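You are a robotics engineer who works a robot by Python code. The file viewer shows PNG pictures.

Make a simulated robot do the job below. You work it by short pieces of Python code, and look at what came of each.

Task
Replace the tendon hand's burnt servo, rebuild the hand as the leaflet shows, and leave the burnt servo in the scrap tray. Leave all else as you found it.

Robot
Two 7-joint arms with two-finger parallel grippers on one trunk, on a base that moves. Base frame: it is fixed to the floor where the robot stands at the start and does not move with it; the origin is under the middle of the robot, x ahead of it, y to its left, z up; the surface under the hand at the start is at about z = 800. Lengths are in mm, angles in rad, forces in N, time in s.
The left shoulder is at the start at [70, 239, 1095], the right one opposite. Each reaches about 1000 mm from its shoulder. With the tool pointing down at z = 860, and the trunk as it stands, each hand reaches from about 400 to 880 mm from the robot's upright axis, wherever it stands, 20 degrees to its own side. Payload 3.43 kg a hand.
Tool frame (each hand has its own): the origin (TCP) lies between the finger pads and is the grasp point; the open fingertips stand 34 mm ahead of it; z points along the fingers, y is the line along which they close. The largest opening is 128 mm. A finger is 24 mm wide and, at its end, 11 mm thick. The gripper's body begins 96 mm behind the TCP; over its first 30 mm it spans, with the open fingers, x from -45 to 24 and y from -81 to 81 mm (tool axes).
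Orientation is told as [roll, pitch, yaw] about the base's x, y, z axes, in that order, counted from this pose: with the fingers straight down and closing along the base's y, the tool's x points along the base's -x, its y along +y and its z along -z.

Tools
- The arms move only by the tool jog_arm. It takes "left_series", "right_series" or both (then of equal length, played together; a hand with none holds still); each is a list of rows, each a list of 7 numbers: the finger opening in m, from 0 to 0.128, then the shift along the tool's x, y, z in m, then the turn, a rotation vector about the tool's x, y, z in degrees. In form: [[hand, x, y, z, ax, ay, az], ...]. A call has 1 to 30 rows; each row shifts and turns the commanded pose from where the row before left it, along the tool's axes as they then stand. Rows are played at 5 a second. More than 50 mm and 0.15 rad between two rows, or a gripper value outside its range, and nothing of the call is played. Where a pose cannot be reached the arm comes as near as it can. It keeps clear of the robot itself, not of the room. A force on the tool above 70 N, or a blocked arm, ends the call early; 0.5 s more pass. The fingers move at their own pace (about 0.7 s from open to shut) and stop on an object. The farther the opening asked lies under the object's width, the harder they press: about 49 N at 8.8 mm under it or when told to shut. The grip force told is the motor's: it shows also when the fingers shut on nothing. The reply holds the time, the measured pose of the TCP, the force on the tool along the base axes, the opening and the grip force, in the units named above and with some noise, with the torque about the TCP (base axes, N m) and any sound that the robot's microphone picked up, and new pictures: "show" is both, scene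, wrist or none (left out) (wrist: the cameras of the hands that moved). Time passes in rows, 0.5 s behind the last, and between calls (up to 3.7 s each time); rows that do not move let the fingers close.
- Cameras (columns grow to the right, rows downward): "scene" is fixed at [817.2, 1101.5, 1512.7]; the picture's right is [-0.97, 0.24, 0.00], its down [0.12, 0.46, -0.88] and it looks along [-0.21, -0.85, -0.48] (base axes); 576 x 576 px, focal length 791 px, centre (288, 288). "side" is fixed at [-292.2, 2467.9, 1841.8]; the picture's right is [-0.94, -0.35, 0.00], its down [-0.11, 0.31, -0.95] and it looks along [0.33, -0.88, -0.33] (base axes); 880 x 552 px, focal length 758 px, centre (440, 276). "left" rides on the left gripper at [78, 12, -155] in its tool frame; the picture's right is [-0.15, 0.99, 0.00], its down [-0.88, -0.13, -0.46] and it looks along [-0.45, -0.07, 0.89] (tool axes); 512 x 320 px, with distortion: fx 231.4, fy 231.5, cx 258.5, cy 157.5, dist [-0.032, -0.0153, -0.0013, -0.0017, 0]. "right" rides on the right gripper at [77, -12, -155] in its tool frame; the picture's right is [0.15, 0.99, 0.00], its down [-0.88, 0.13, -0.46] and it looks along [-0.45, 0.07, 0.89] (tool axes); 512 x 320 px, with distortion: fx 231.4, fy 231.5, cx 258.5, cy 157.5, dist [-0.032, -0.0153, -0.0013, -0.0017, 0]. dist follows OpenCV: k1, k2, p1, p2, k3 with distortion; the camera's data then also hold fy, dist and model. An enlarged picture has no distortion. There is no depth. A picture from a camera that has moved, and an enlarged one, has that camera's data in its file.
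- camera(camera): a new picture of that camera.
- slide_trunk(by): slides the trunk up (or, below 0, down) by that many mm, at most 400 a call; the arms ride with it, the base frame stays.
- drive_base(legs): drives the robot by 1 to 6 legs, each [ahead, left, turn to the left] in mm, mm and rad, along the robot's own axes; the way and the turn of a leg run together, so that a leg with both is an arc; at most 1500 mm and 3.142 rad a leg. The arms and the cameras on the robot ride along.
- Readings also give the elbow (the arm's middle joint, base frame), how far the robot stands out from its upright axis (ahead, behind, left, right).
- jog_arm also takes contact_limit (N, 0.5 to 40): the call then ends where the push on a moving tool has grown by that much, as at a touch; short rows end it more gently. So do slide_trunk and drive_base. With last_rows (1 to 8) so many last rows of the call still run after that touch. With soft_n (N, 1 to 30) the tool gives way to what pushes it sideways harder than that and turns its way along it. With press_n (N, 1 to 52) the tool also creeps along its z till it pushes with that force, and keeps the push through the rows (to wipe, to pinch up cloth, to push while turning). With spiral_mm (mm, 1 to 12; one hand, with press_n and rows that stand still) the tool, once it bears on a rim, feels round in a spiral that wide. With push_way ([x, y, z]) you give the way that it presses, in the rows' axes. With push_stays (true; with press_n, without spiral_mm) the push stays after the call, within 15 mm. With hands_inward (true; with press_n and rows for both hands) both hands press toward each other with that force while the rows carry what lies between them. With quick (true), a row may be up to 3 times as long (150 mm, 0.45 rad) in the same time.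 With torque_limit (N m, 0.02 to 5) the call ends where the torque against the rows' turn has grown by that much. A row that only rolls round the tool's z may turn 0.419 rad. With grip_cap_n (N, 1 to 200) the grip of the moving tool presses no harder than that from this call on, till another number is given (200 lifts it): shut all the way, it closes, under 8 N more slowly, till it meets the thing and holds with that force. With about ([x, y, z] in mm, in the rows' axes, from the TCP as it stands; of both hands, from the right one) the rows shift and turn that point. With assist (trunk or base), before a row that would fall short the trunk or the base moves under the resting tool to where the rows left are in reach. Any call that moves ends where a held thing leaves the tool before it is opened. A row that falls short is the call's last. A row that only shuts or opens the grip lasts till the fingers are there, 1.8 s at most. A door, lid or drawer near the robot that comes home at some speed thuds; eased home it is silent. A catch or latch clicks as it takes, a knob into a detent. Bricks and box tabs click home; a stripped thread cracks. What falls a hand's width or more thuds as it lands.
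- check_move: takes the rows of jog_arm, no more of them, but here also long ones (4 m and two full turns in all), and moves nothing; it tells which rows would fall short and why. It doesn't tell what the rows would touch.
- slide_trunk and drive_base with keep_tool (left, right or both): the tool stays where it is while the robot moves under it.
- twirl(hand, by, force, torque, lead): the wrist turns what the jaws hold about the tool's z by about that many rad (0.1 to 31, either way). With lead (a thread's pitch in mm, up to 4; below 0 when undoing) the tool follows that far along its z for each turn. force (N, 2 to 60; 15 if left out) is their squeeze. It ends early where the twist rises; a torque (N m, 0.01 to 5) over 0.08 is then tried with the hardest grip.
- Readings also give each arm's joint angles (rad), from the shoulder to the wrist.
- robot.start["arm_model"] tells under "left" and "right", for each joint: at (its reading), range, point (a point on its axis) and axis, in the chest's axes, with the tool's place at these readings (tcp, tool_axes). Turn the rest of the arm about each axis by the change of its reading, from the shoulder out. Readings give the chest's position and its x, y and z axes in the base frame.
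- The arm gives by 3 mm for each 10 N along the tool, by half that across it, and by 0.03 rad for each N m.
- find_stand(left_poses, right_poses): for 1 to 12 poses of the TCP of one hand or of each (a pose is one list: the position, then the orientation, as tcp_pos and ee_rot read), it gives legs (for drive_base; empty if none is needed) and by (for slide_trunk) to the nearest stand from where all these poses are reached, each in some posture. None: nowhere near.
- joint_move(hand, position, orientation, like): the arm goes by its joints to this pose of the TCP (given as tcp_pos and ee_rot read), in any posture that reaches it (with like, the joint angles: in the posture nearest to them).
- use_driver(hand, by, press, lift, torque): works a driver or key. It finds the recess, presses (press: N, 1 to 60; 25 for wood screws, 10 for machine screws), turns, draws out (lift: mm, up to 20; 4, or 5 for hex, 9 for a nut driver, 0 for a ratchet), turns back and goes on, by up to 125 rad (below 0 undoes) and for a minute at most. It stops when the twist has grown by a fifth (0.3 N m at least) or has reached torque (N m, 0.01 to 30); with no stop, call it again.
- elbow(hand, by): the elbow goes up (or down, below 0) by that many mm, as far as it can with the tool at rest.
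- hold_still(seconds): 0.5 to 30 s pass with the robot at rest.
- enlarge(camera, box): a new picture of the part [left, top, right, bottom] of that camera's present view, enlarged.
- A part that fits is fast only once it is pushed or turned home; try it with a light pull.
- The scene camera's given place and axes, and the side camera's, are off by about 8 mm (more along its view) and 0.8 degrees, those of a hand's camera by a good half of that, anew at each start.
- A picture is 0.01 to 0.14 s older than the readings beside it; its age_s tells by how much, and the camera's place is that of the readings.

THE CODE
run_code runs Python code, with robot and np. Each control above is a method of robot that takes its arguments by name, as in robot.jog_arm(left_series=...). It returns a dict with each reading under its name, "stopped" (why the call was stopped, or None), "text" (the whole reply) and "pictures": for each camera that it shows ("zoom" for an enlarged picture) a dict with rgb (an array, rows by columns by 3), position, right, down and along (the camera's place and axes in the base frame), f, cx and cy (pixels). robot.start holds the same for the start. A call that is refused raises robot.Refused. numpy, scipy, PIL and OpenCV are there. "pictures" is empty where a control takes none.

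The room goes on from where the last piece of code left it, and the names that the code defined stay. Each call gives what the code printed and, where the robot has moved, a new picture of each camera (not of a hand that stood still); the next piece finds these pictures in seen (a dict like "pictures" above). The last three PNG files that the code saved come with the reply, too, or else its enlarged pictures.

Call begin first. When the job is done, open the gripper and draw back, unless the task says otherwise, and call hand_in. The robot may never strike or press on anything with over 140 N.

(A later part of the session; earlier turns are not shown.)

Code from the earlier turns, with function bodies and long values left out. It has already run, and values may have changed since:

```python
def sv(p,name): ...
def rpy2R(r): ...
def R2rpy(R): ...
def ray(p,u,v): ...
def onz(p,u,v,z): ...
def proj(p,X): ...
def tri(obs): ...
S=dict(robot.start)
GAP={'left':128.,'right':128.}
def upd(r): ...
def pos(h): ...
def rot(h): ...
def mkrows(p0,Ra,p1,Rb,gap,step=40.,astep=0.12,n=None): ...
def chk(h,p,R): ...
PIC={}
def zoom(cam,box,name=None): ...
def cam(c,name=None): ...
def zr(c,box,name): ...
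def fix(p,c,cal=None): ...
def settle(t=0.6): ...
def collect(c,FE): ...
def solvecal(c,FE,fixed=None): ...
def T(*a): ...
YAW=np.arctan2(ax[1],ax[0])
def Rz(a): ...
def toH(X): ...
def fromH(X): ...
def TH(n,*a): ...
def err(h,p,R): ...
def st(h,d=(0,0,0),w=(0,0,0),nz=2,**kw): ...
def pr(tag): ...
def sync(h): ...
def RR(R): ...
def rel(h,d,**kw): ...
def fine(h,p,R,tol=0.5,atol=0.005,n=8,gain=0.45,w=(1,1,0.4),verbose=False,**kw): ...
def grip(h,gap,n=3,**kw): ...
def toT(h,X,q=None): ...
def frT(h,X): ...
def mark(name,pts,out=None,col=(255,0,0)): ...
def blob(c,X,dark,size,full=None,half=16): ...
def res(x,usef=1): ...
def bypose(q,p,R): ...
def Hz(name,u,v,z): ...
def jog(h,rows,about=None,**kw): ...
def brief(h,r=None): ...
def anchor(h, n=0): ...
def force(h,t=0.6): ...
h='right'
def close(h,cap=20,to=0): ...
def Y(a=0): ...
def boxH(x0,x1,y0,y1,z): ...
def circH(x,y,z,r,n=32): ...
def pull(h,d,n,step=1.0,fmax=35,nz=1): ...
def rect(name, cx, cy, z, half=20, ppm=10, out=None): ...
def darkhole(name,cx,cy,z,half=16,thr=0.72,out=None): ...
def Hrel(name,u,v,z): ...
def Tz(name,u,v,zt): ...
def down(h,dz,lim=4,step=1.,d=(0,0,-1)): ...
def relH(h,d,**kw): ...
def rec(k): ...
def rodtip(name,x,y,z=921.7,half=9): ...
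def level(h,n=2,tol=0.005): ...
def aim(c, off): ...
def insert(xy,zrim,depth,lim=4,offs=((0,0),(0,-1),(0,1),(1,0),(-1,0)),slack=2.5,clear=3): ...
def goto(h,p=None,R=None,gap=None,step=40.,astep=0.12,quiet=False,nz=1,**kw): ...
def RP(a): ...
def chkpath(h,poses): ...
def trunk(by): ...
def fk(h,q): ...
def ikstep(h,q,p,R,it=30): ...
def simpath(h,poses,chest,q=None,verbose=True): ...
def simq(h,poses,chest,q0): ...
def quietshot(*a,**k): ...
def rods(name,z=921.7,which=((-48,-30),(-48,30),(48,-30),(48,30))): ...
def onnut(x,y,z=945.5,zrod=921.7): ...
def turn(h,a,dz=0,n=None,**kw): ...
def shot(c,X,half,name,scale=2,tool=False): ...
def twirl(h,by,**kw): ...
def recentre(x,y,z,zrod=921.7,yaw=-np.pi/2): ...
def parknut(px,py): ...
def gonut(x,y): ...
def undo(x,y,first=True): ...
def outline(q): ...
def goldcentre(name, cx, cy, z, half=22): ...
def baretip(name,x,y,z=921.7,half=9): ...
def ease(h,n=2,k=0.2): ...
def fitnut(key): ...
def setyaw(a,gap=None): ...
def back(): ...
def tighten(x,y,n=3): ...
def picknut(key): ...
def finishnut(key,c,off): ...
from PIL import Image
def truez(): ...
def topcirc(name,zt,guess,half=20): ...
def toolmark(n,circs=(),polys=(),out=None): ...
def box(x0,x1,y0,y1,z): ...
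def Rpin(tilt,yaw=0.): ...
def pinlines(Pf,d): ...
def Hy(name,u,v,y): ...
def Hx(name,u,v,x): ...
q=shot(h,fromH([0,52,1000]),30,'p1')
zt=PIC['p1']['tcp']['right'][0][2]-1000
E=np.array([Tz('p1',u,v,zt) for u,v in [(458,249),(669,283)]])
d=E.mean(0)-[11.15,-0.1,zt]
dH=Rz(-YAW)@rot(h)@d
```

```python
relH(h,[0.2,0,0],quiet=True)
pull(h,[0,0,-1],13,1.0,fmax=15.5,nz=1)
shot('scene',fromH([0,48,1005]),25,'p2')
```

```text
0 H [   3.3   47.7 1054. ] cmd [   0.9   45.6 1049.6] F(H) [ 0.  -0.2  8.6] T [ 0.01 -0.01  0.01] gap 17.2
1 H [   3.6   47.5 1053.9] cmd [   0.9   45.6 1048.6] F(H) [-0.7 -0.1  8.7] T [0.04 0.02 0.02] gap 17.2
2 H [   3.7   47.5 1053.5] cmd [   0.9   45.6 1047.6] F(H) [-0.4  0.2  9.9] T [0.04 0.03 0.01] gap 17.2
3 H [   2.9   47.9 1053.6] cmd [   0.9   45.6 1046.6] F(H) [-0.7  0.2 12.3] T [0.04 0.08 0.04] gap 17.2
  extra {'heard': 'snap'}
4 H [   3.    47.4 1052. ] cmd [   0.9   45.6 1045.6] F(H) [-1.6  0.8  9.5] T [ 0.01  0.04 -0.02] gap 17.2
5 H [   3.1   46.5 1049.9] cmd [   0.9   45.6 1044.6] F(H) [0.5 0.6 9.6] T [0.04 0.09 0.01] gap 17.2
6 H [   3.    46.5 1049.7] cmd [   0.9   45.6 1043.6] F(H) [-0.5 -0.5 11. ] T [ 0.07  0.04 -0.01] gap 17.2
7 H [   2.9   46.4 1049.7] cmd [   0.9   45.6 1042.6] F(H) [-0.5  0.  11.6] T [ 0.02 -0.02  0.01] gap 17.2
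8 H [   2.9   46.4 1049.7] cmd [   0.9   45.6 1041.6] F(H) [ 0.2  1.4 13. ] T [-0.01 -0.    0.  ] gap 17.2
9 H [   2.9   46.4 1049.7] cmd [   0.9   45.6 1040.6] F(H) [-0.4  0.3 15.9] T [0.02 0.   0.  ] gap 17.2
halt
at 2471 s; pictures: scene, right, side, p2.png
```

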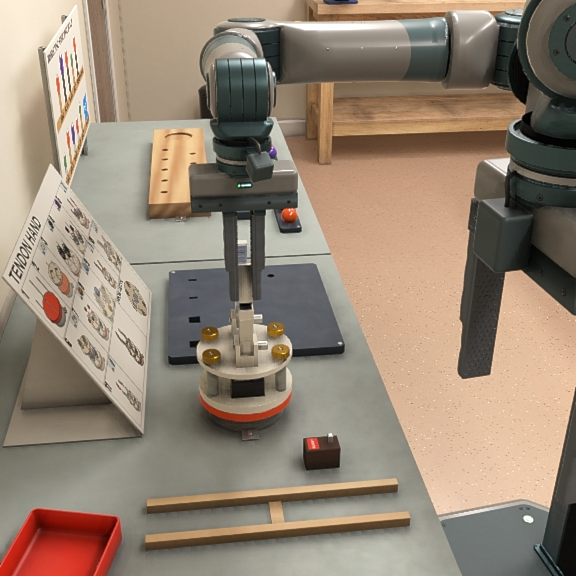

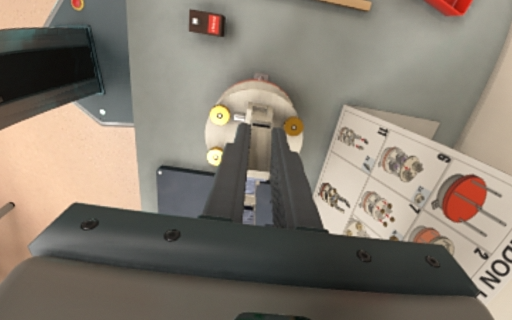

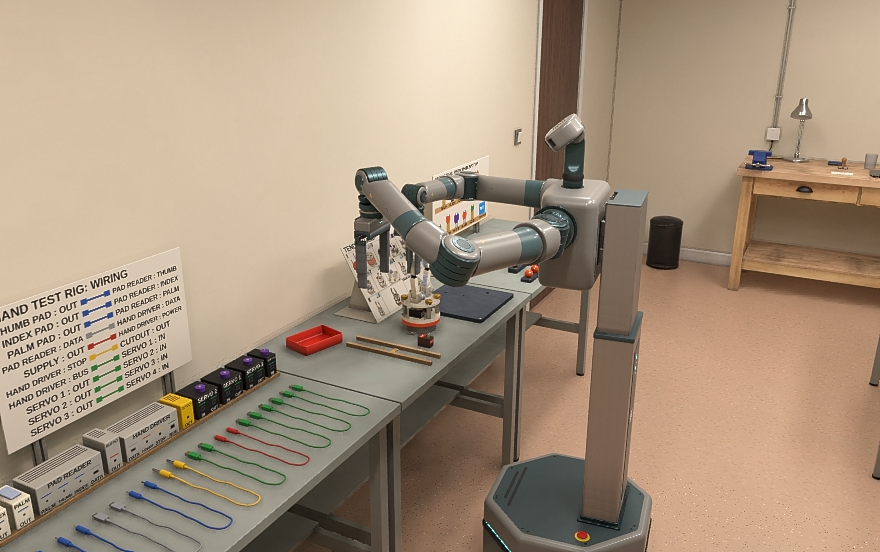

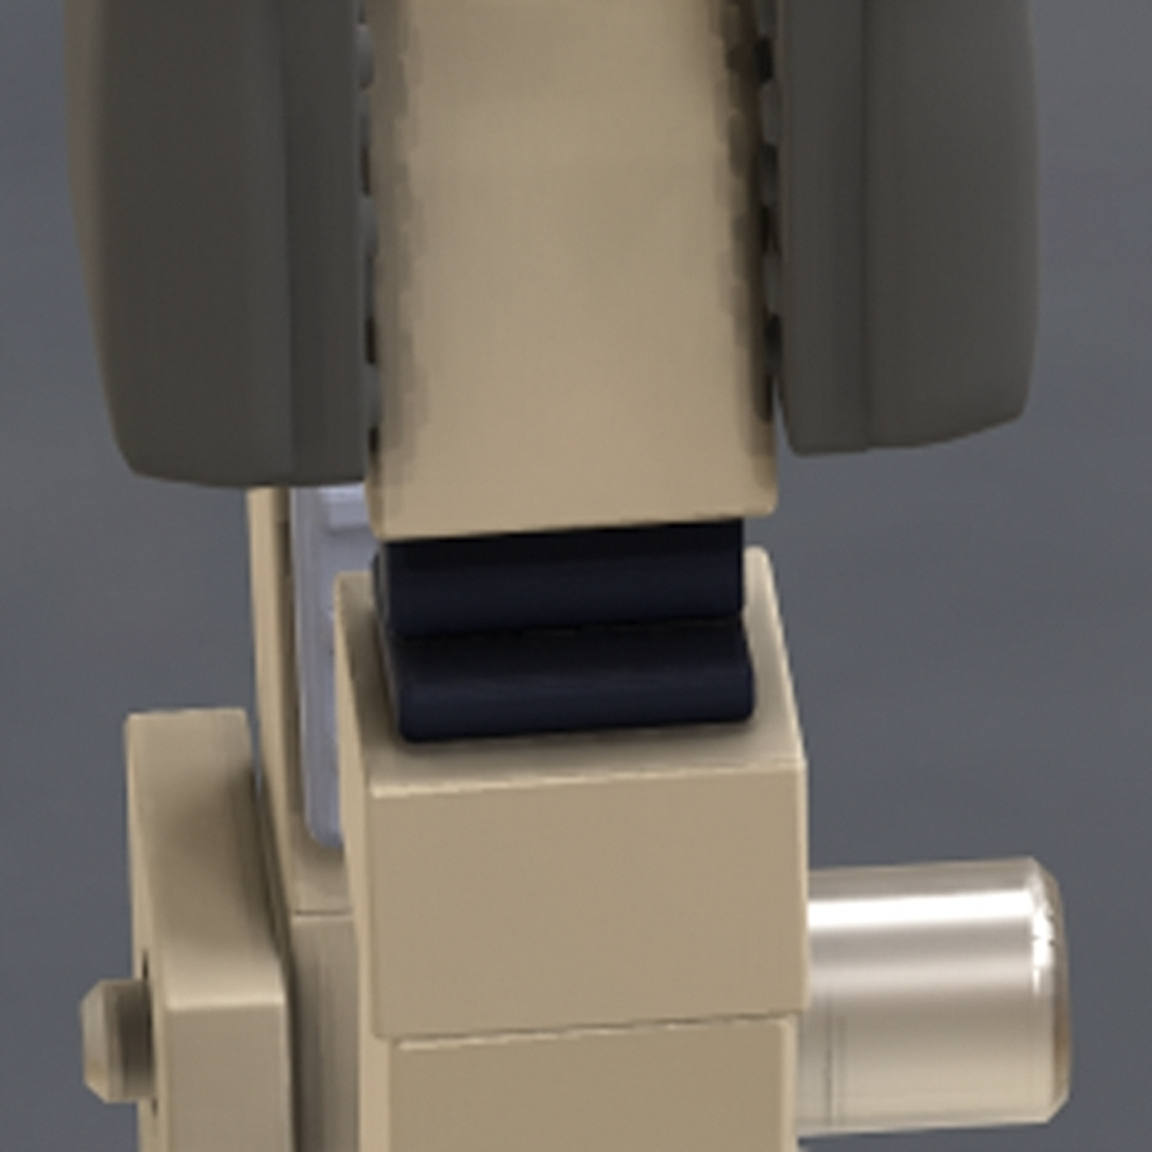

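```python
rel(h,[0,0,6.5],step=2,nz=2); print(ease(h))
grip(h,40,4)
rel(h,[0,0,80],step=10)
goto(h,fromH([-130,0,1130]),gap=100,quiet=True)
setyaw(0,100)
goto(h,fromH([-130,0,1040]),Y(0),nz=2)
q=shot(h,fromH([0,0,950]),110,'p1')
shot('scene',fromH([0,0,935]),140,'p2')
print({k:v for k,v in S.items() if k not in('text','pictures')})
```

```text
r H [   3.6   46.3 1049.7] cmd [   0.9   45.6 1047.1] rpy [0.0, 0.003, -1.682] F [-0.3, 0.9, 2.0] T [0.04, 0.04, 0.02] gap 17.2 gf 33.2 
[-0.07  0.01  3.06]
r H [   2.4   47.8 1048.6] cmd [   0.8   45.8 1047.1] rpy [-0.002, -0.002, -1.681] F [-0.1, -0.4, 0.1] T [0.02, 0.04, 0.06] gap 40.1 gf 0.0 
r H [   2.8   48.1 1128.1] cmd [   0.8   45.8 1127.1] rpy [-0.002, -0.002, -1.681] F [0.8, -0.4, -1.0] T [-0.01, 0.03, 0.0] gap 40.1 gf 0.1 
r H [-127.9    0.2 1039.6] cmd [-130.   -0. 1040.] rpy [-0.005, 0.002, -0.109] F [0.3, -0.4, -0.5] T [0.01, 0.02, 0.0] gap 100.4 gf 0.2 
{'stopped': None, 't': 2485.4, 'left_tcp_pos': [540.7, 720.6, 1203.0], 'left_ee_rot': [0.003, 0.001, 0.002], 'left_contact_force': [0.5, -0.1, -0.8], 'left_wrist_torque': [-0.03, 0.01, 0.0], 'left_finger_gap': 128.0, 'left_finger_force': 0.0, 'left_joint angles': [1.772, 1.323, -1.302, 1.826, 1.744, -2.004, 0.546], 'left_elbow': [261.2, 851.7, 1292.8], 'right_tcp_pos': [497.7, 183.6, 1039.6], 'right_ee_rot': [-0.005, 0.002, -0.109], 'right_contact_force': [0.3, -0.4, -0.5], 'right_wrist_torque': [0.01, 0.02, 0.0], 'right_finger_gap': 100.4, 'right_finger_force': 0.2, 'right_joint angles': [1.552, 0.339, -1.491, 2.159, -1.545, 1.646, -1.211], 'right_elbow': [544.3, -150.1, 1254.9], 'trunk travel left (down, up)': [-736.0, 204.0], 'robot x, y, heading': [58.8, 206.1, -0.001], 'stands out': [553.0, 299.0, 723.0, 416.0], 'chest position': [65.0, 204.2, 1259.7], 'chest axes':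 [[1.0, -0.0009, -0.0036], [0.0009, 1.0, -0.0018], [0.0036, 0.0017, 1.0]], 'arm_model': {'left': {'at': [1.54741, 1.15855, -1.05261, 2.05076, 1.8038, -2.01079, 0.94161], 'range': [[-1.15192, 2.96706], [-0.40143, 2.56563], [-2.56563, 2.56563], [0.03491, 2.51327], [-2.86234, 2.86234], [-2.00713, 2.00713], [-3.00197, 3.00197]], 'point': [[65.4, 161.6, 0.9], [65.4, 237.7, 1.0], [116.9, 355.5, 0.2], [263.3, 618.8, 14.0], [344.1, 561.2, 67.1], [465.2, 393.6, 165.1], [465.7, 393.7, 110.1]], 'axis': [[0.0, -1.0, -0.0016], [0.0193, -0.0016, 0.9998], [-0.4006, -0.9163, 0.0063], [0.437, -0.1971, -0.8776], [-0.5294, 0.7324, -0.4281], [-0.8084, -0.5886, -0.0073], [-0.0073, -0.0024, 1.0]], 'slides': [False, False, False, False, False, False, False], 'tcp': [467.0, 394.2, -70.9], 'tool_axes': [[-1.0, -0.0001, -0.0073], [-0.0001, 1.0, 0.0024], [0.0073, 0.0024, -1.0]]}, 'right': {'at': [1.69175, 0.20857, -1.36642, 1.29643, -1.51966, 1.8209, -2.03453], 'range': [[-1.15192, 2.96706], [-0.40143, 2.56563], [-2.56563, 2.56563], [0.03491, 2.51327], [-2.86234, 2.86234], [-2.00713, 2.00713], [-3.00197, 3.00197]], 'point': [[65.4, -165.0, 0.4], [65.4, -241.2, 0.3], [190.2, -267.8, 15.9], [487.0, -298.7, 59.8], [562.5, -220.4, 88.9], [661.4, -22.3, 146.7], [661.9, -22.2, 91.7]], 'axis': [[0.0, -1.0, -0.0016], [0.1247, 0.0016, -0.9922], [0.9707, -0.2072, 0.1217], [-0.1638, -0.2001, 0.966], [0.4322, 0.8657, 0.2526], [-0.894, 0.4481, -0.0059], [0.0076, 0.0021, -1.0]], 'slides': [False, False, False, False, False, False, False], 'tcp': [663.2, -21.8, -89.3], 'tool_axes': [[-1.0, 0.0009, -0.0076], [0.0009, 1.0, 0.0021], [0.0076, 0.0021, -1.0]]}}, "right joints allow a turn about the tool's z of": [4.189, -1.745], 'left_mean force': [-0.11, 0.17, -0.17], 'right_mean force': [0.03, 0.08, -0.36], 'right hand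 out of reach, approached as far as the arm can': 'row 1 (row 1: joint 6, 7 at its end (1 is at the shoulder); short by 3.0 mm and 0.105 rad)', "left joints allow a turn about the tool's z of": [3.491, -2.443], 'stopped in row 10 (right hand)': "the force on the tool changed by as much as was asked; the commanded pose now lies on the row's line, as far along as the tool got", 'stopped in row 9 (right hand)': "the force on the tool changed by as much as was asked; the commanded pose now lies on the row's line, as far along as the tool got", 'heard': 'snap', 'stopped in row 7 (right hand)': "the force on the tool changed by as much as was asked; the commanded pose now lies on the row's line, as far along as the tool got", 'stopped in row 17 (right hand)': "the force on the tool changed by as much as was asked; the commanded pose now lies on the row's line, as far along as the tool got", 'stopped in row 11 (right hand)': "the force on the tool changed by as much as was asked; the commanded pose now lies on the row's line, as far along as the tool got", 'stopped in row 13 (right hand)': "the force on the tool changed by as much as was asked; the commanded pose now lies on the row's line, as far along as the tool got", 'fingers rolled': 6.789, 'strokes': 7, 'stopped in row 15 (right hand)': "the force on the tool changed by as much as was asked; the commanded pose now lies on the row's line, as far along as the tool got", 'stopped in row 18 (right hand)': "the force on the tool changed by as much as was asked; the commanded pose now lies on the row's line, as far along as the tool got", 'stopped in row 20 (right hand)': "the force on the tool changed by as much as was asked; the commanded pose now lies on the row's line, as far along as the tool got", 'stopped in row 6 (right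 hand)': "the force on the tool changed by as much as was asked; the commanded pose now lies on the row's line, as far along as the tool got", 'stopped in row 16 (right hand)': "the force on the tool changed by as much as was asked; the commanded pose now lies on the row's line, as far along as the tool got", 'stopped in row 14 (right hand)': "the force on the tool changed by as much as was asked; the commanded pose now lies on the row's line, as far along as the tool got"}
at 2485 s; pictures: scene, right, side, p1.png, p2.png
```

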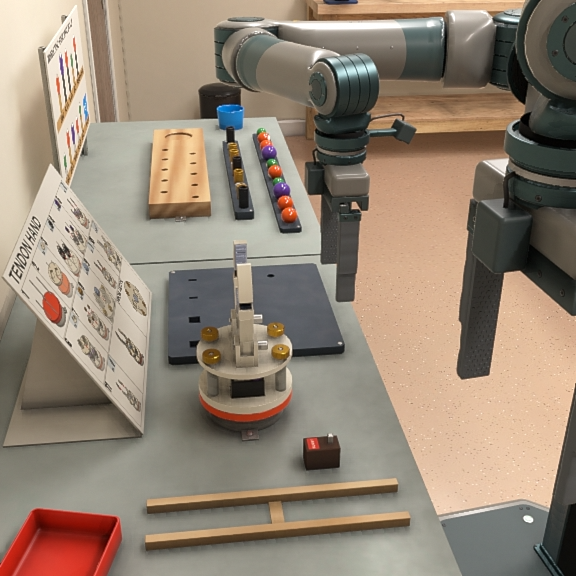

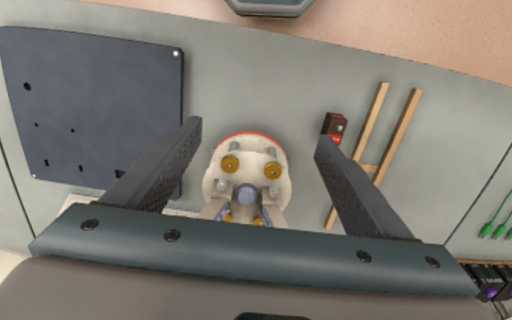

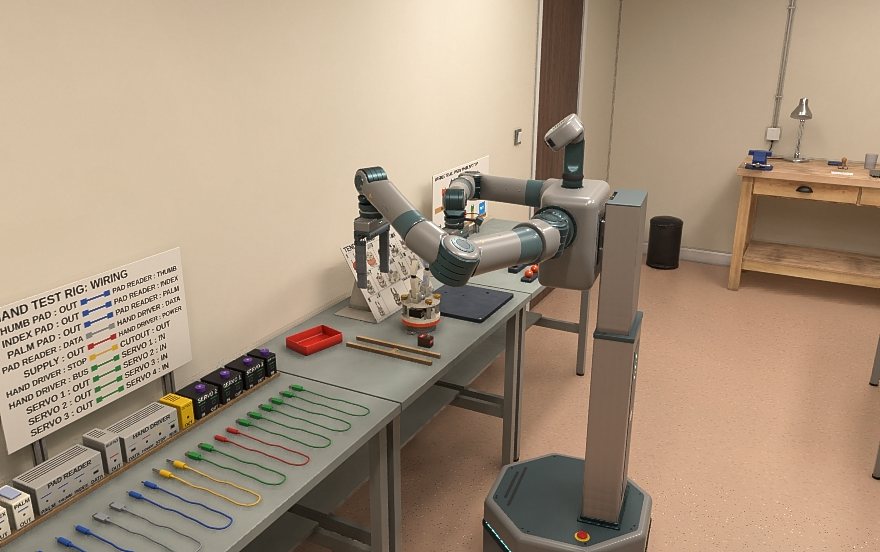

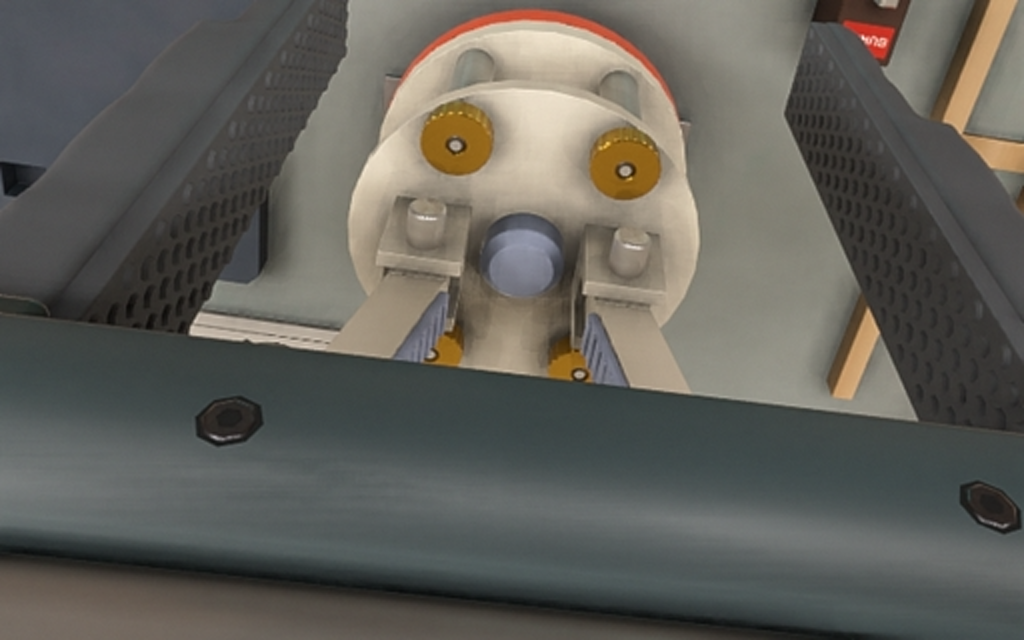

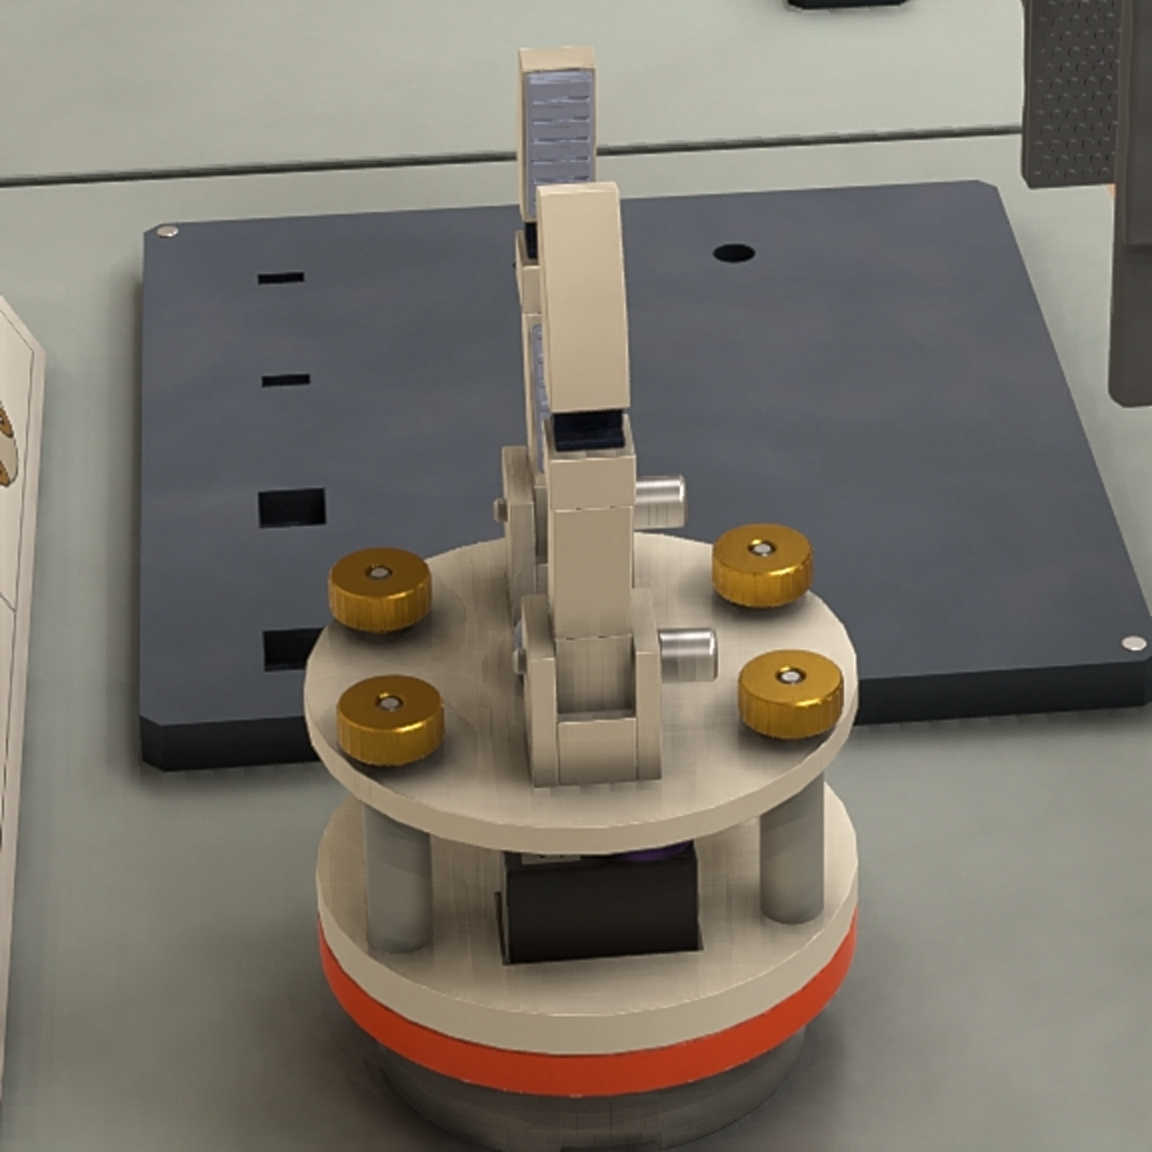

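```python
goto(h,fromH([-150,0,1150]),quiet=True,gap=128)
goto(h,[500,-230,1170],[0,0,0])
L='left'; sync(L); GAP[L]=128
sv=fromH([-89,134,849]); print(sv)
chkpath(L,[([530,480,1150],Y(0)),(sv+[-20,20,150],Y(0)),(sv+[0,0,80],Y(0)),(sv,Y(0))])
for yw in [0,-0.35,1.22]:
    chkpath(L,[([530,480,1150],Y(0)),(sv+[0,0,80],Y(0)),([600,430,950],Y(0)),([890,435,950],[0,0,yw]),([890,435,853],[0,0,yw])])
shot('scene',[893,435,815],130,'p2')
```

```text
r H [ -73.2 -410.2 1171.6] cmd [ -77.7 -410.3 1170. ] rpy [0.0, -0.002, 0.0] F [0.1, -0.2, -0.2] T [-0.01, 0.01, 0.04] gap 128.3 gf 0.1 
[551.81 311.99 849.  ]
9 every row is in reach
16 left hand would fall short: row 16 (row 16: the arm is stretched; short by 24.0 mm and 0.0 rad; the last pose is in reach with the trunk moved by -50.0 mm; with assist the robot looks for a place from which the rows are in reach)
16 left hand would fall short: row 16 (row 16: the arm is stretched; short by 24.0 mm and 0.0 rad; the last pose is in reach with the trunk moved by -50.0 mm; with assist the robot looks for a place from which the rows are in reach)
17 left hand would fall short: row 17 (row 17: the arm is stretched; short by 22.0 mm and 0.0 rad; the last pose is in reach with the trunk moved by -50.0 mm; with assist the robot looks for a place from which the rows are in reach)
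at 2490 s; pictures: scene, right, side, p2.png
```

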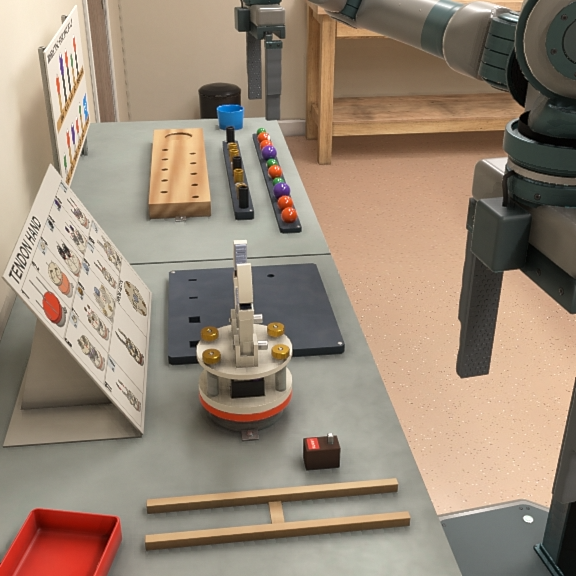

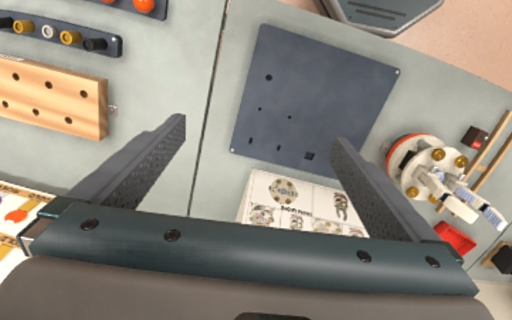

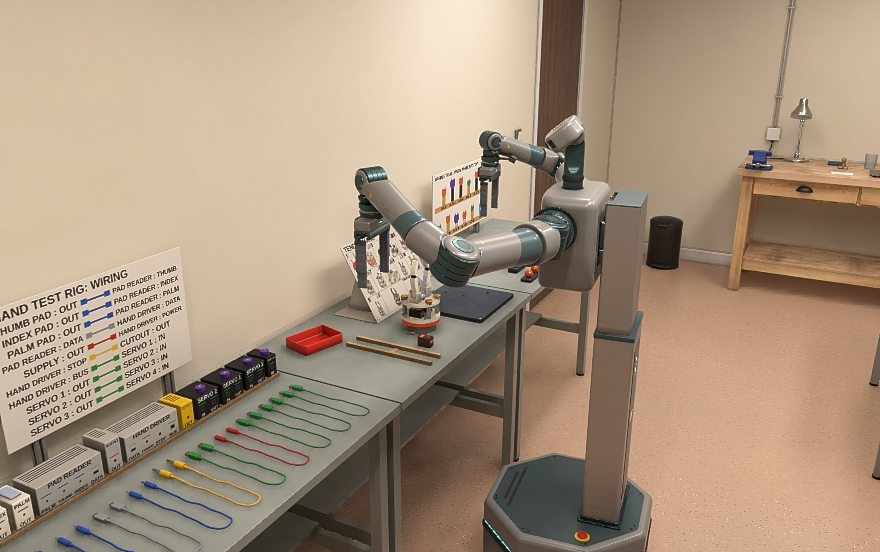

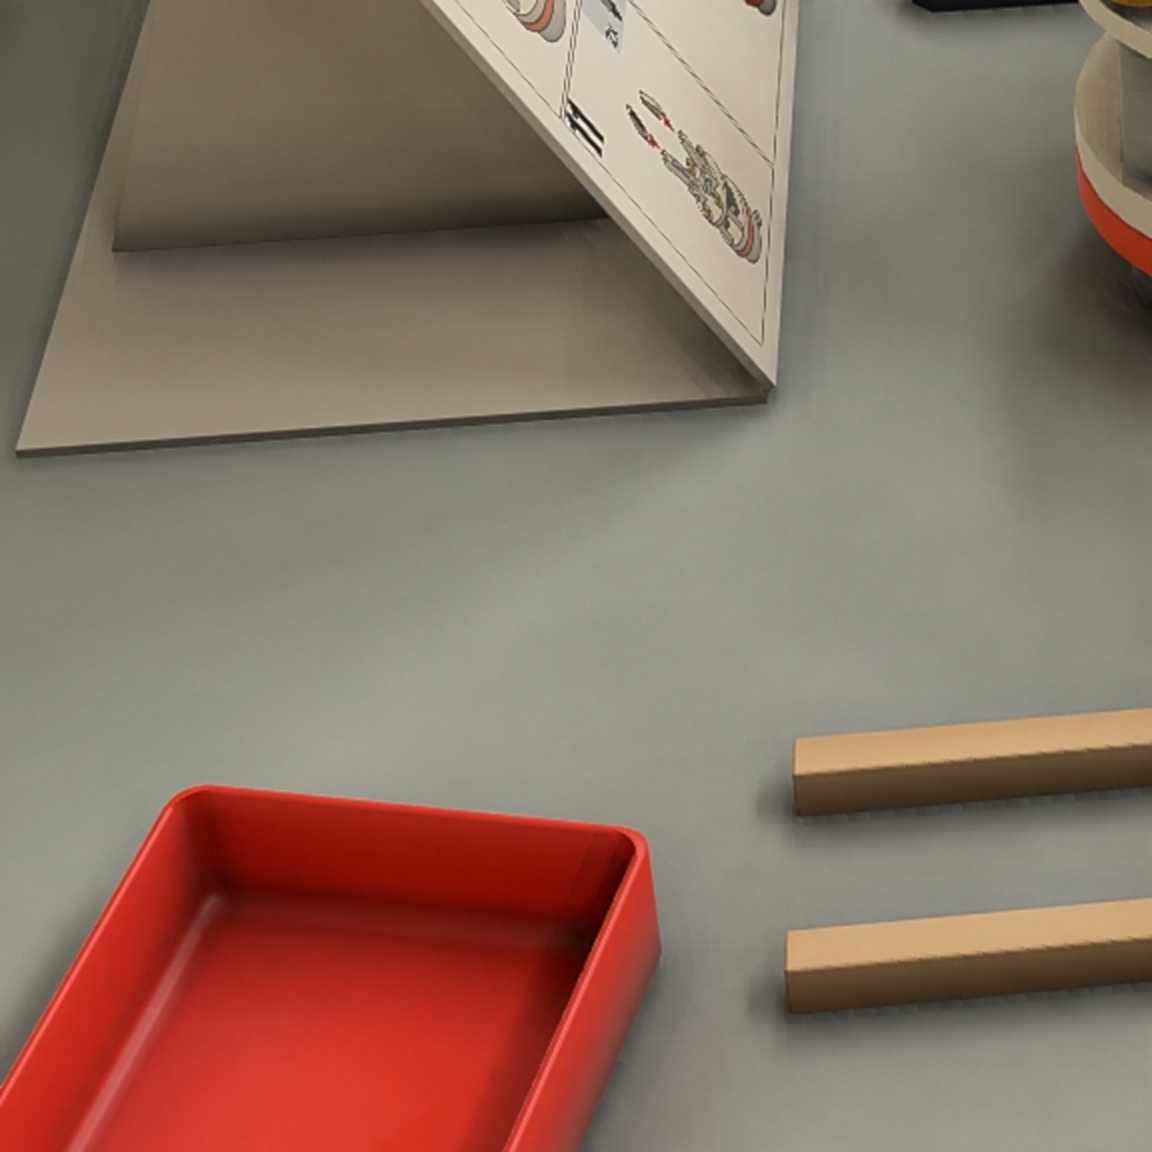

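```python
trunk(-90); sync(L); sync('right')
chkpath(L,[([520,480,1100],Y(0)),(sv+[-30,60,200],Y(0)),(sv+[0,0,80],Y(0)),(sv,Y(0)),(sv+[0,0,80],Y(0)),([600,430,950],Y(0)),([890,435,950],[0,0,-0.35]),([890,435,853],[0,0,-0.35])])
GAP[L]=60
goto(L,[520,480,1100],Y(0),quiet=True)
goto(L,sv+[-25,50,150],Y(0),nz=2); print(S['left_elbow'],S['chest position'])
shot(L,fromH([-89,134,825]),70,'p1')
shot('scene',fromH([-89,134,830]),50,'p2')
```

```text
None [63.6, 201.5, 1163.2] [-646.0, 294.0]
18 every row is in reach
l H [-122.6  179.3  999.3] cmd [-119.6  180.8  999. ] rpy [0.001, 0.001, -0.115] F [0.0, 0.0, 0.1] T [0.0, 0.01, -0.03] gap 59.9 gf 0.0 
[472.6, 693.5, 1203.0] [63.8, 201.3, 1161.3]
at 2497 s; pictures: scene, right, left, side, p1.png, p2.png
```

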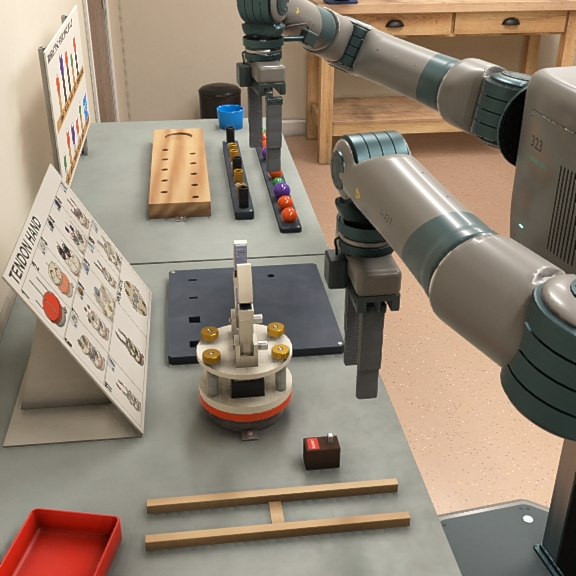

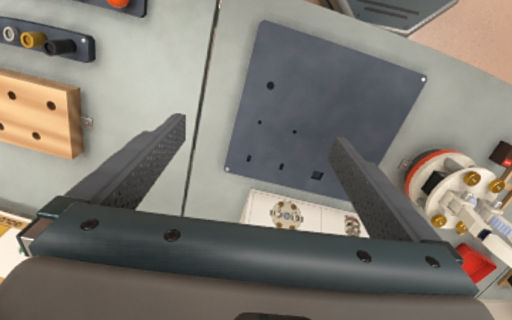

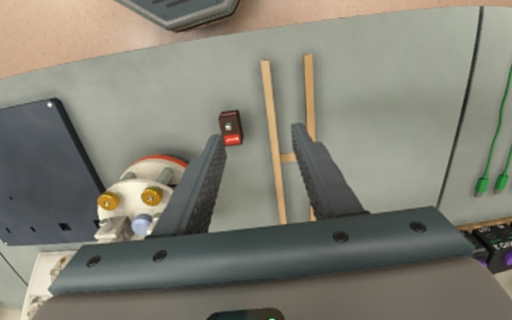

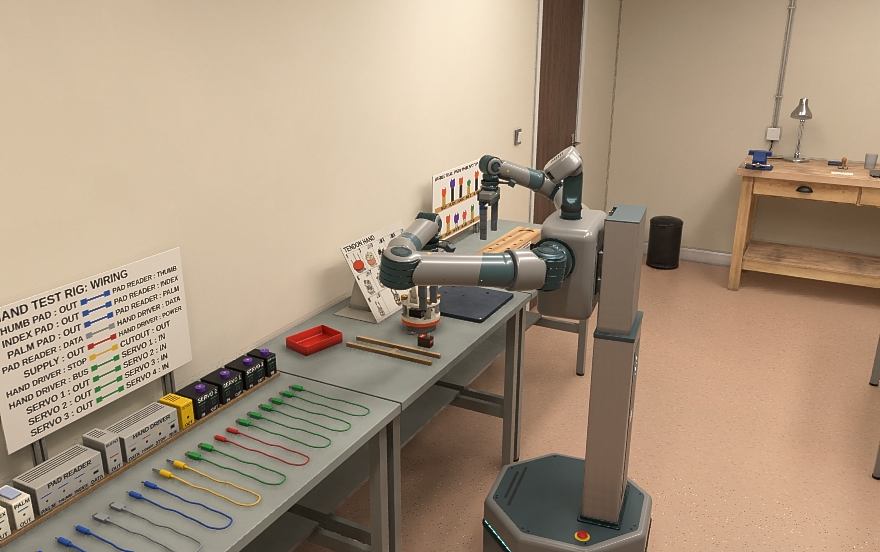

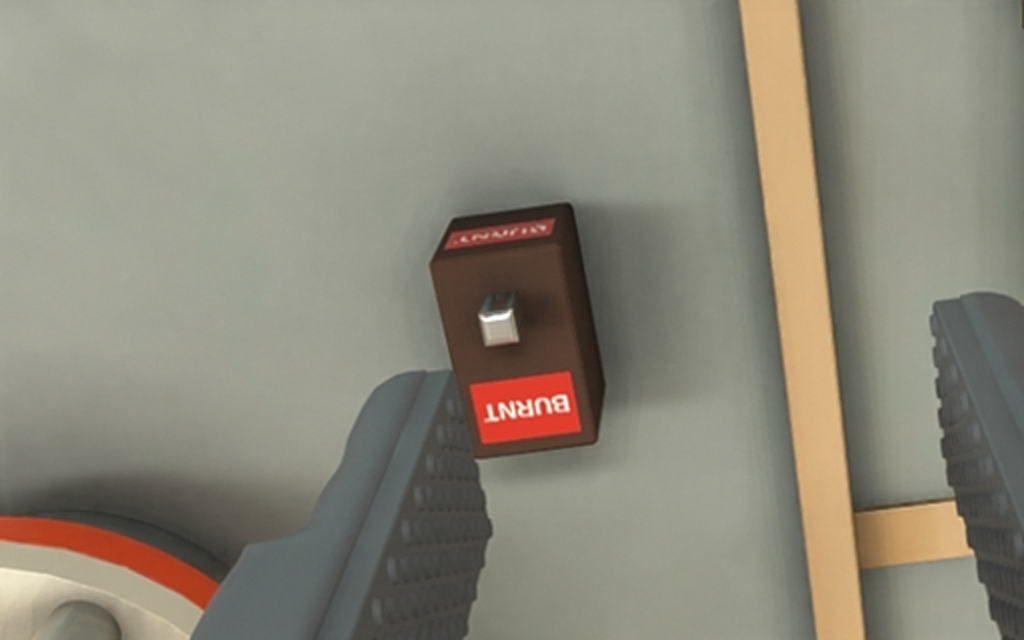

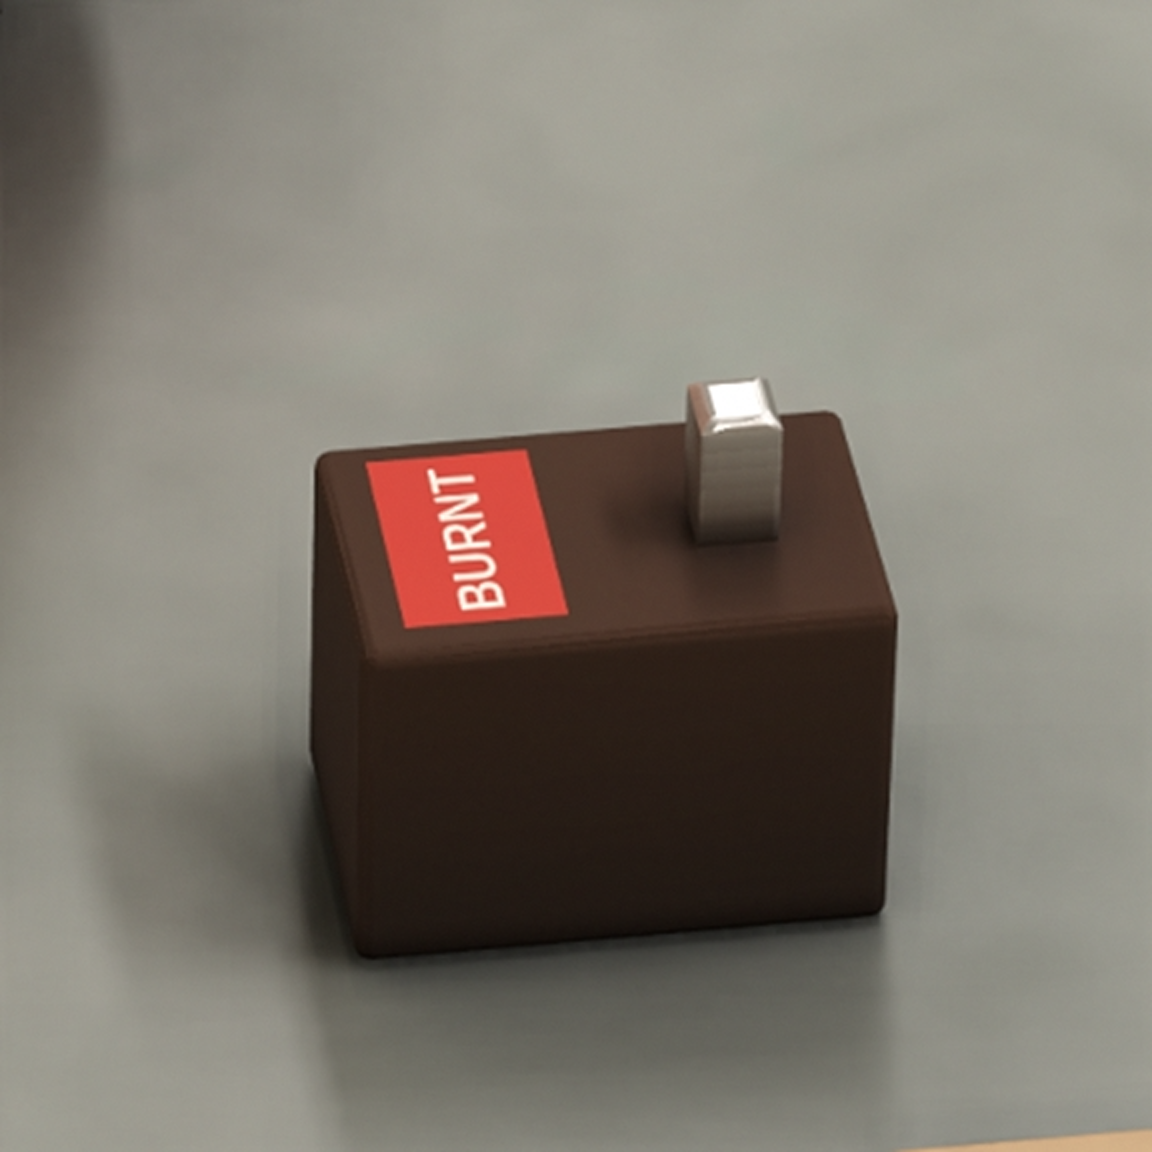

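```python
Ps=np.array([Hz('p2',u,v,833.3) for u,v in [(316,453),(838,410),(897,615),(362,660)]]); print(Ps.round(1),Ps.mean(0))
Pl=np.array([Hz('p1',u,v,833.3) for u,v in [(430,263),(558,243),(597,443),(470,460)]]); print(Pl.round(1),Pl.mean(0))
c=(Ps.mean(0)+Pl.mean(0))/2
goto(L,fromH([c[0]-3,c[1]+10,930]),Y(0),gap=52,step=15,contact_limit=4,quiet=True)
goto(L,fromH([c[0]-3,c[1],885]),Y(0),step=10,contact_limit=4,nz=2)
shot(L,fromH([c[0],c[1],830]),45,'p1')
Image.fromarray(robot.camera(camera='side')['pictures']['side']['rgb'][200:400,320:560]).resize((960,800),Image.BICUBIC).save('sd.png')
```

```text
[[ -68.3  117.6  833.3]
 [-114.4  117.3  833.3]
 [-114.3  145.   833.3]
 [ -68.2  145.2  833.3]] [-91.29 131.29 833.3 ]
[[-108.2  120.   833.3]
 [-108.5  147.1  833.3]
 [ -62.9  147.1  833.3]
 [ -63.   118.7  833.3]] [-85.66 133.21 833.3 ]
l H [-94.6 131.9 885.7] cmd [-91.5 132.3 885. ] rpy [0.003, 0.003, -0.115] F [-0.6, 0.1, 0.2] T [0.01, 0.0, 0.04] gap 51.8 gf 0.1
at 2503 s; pictures: scene, left, side, p1.png, sd.png
```

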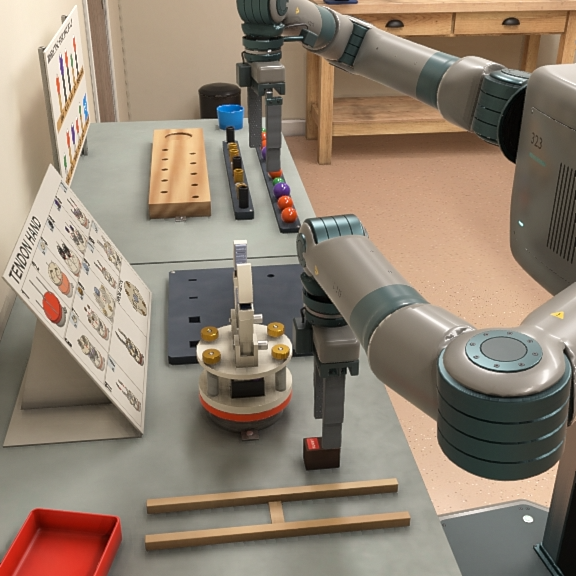

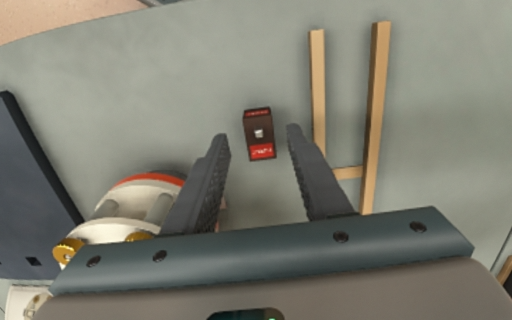

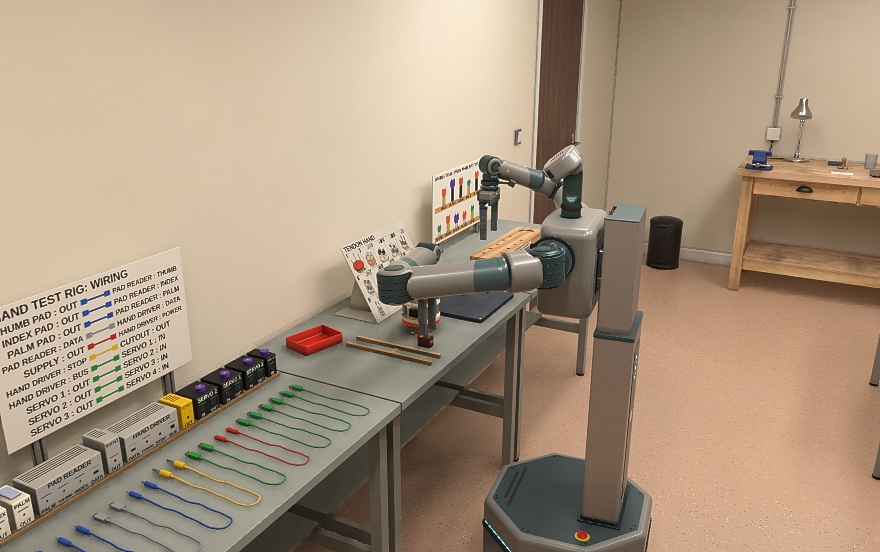

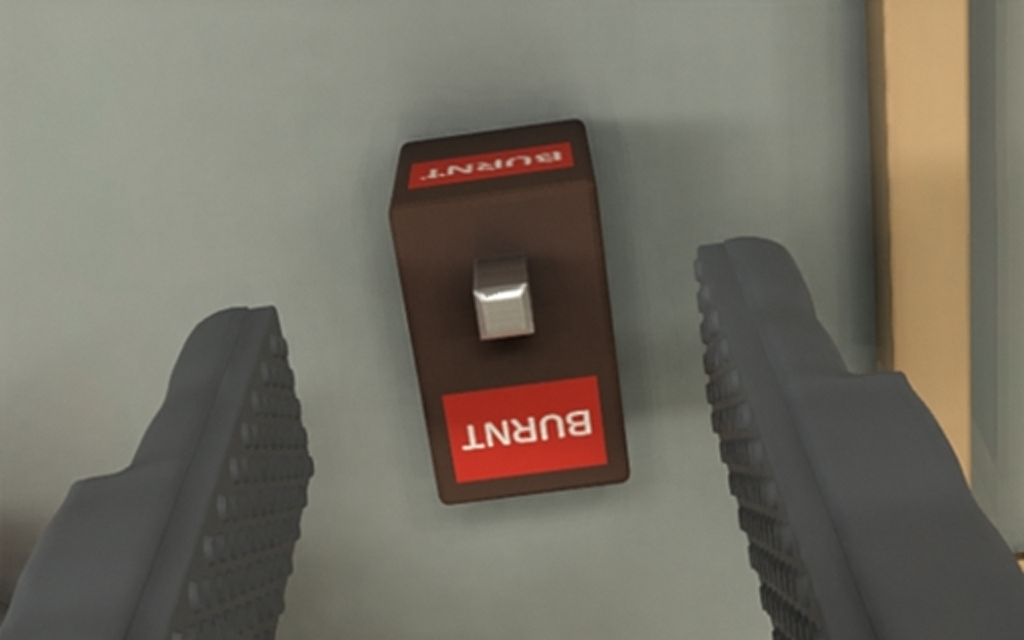

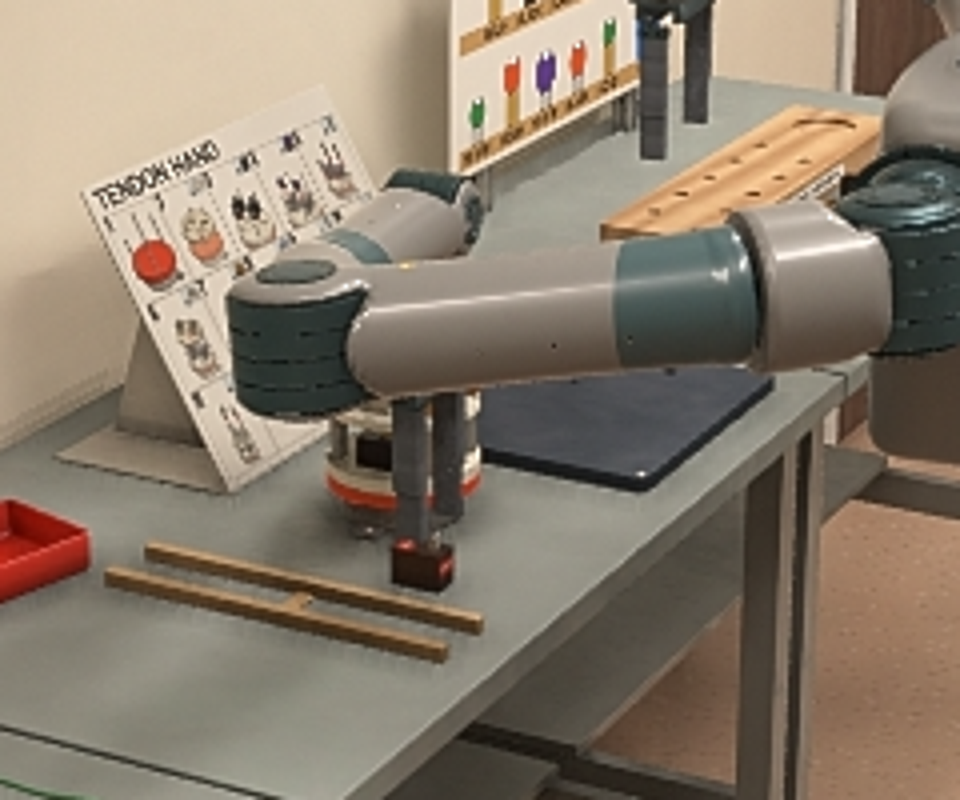

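```python
Pl=np.array([Hz('p1',u,v,833.3) for u,v in [(390,209),(595,179),(631,481),(440,504)]]); print(Pl.round(1),Pl.mean(0))
relH(L,[5,1.5,0],quiet=True)
r=rel(L,[0,0,846-pos(L)[2]],step=6,contact_limit=4,nz=2)
if not r['stopped']:
    close(L,25); print(force(L))
    rel(L,[0,0,25],step=5,nz=2); print(force(L))
shot('scene',frT(L,[0,0,30]),50,'p2')
```

```text
[[-108.6  118.7  833.3]
 [-108.6  146.3  833.3]
 [ -63.1  146.1  833.3]
 [ -63.5  118.   833.3]] [-85.95 132.25 833.3 ]
l H [-88.3 133.5 845.4] cmd [-86.5 133.8 845.8] rpy [0.001, 0.003, -0.115] F [-0.6, -0.6, -0.1] T [-0.01, -0.01, -0.02] gap 51.8 gf 0.1 
l H [-89.1 132.7 845.7] cmd [-86.5 133.8 845.8] rpy [-0.001, -0.003, -0.115] F [-0.3, -1.2, 1.7] T [-0.02, 0.05, 0.04] gap 27.8 gf 23.1 
[-0.17 -0.55  2.46]
l H [-90.7 134.8 872.6] cmd [-86.5 133.8 870.8] rpy [0.004, -0.004, -0.116] F [0.3, -0.1, 0.2] T [0.01, 0.0, 0.0] gap 27.8 gf 23.1 
[ 0.19 -0.35 -0.37]
at 2511 s; pictures: scene, left, side, p2.png
```

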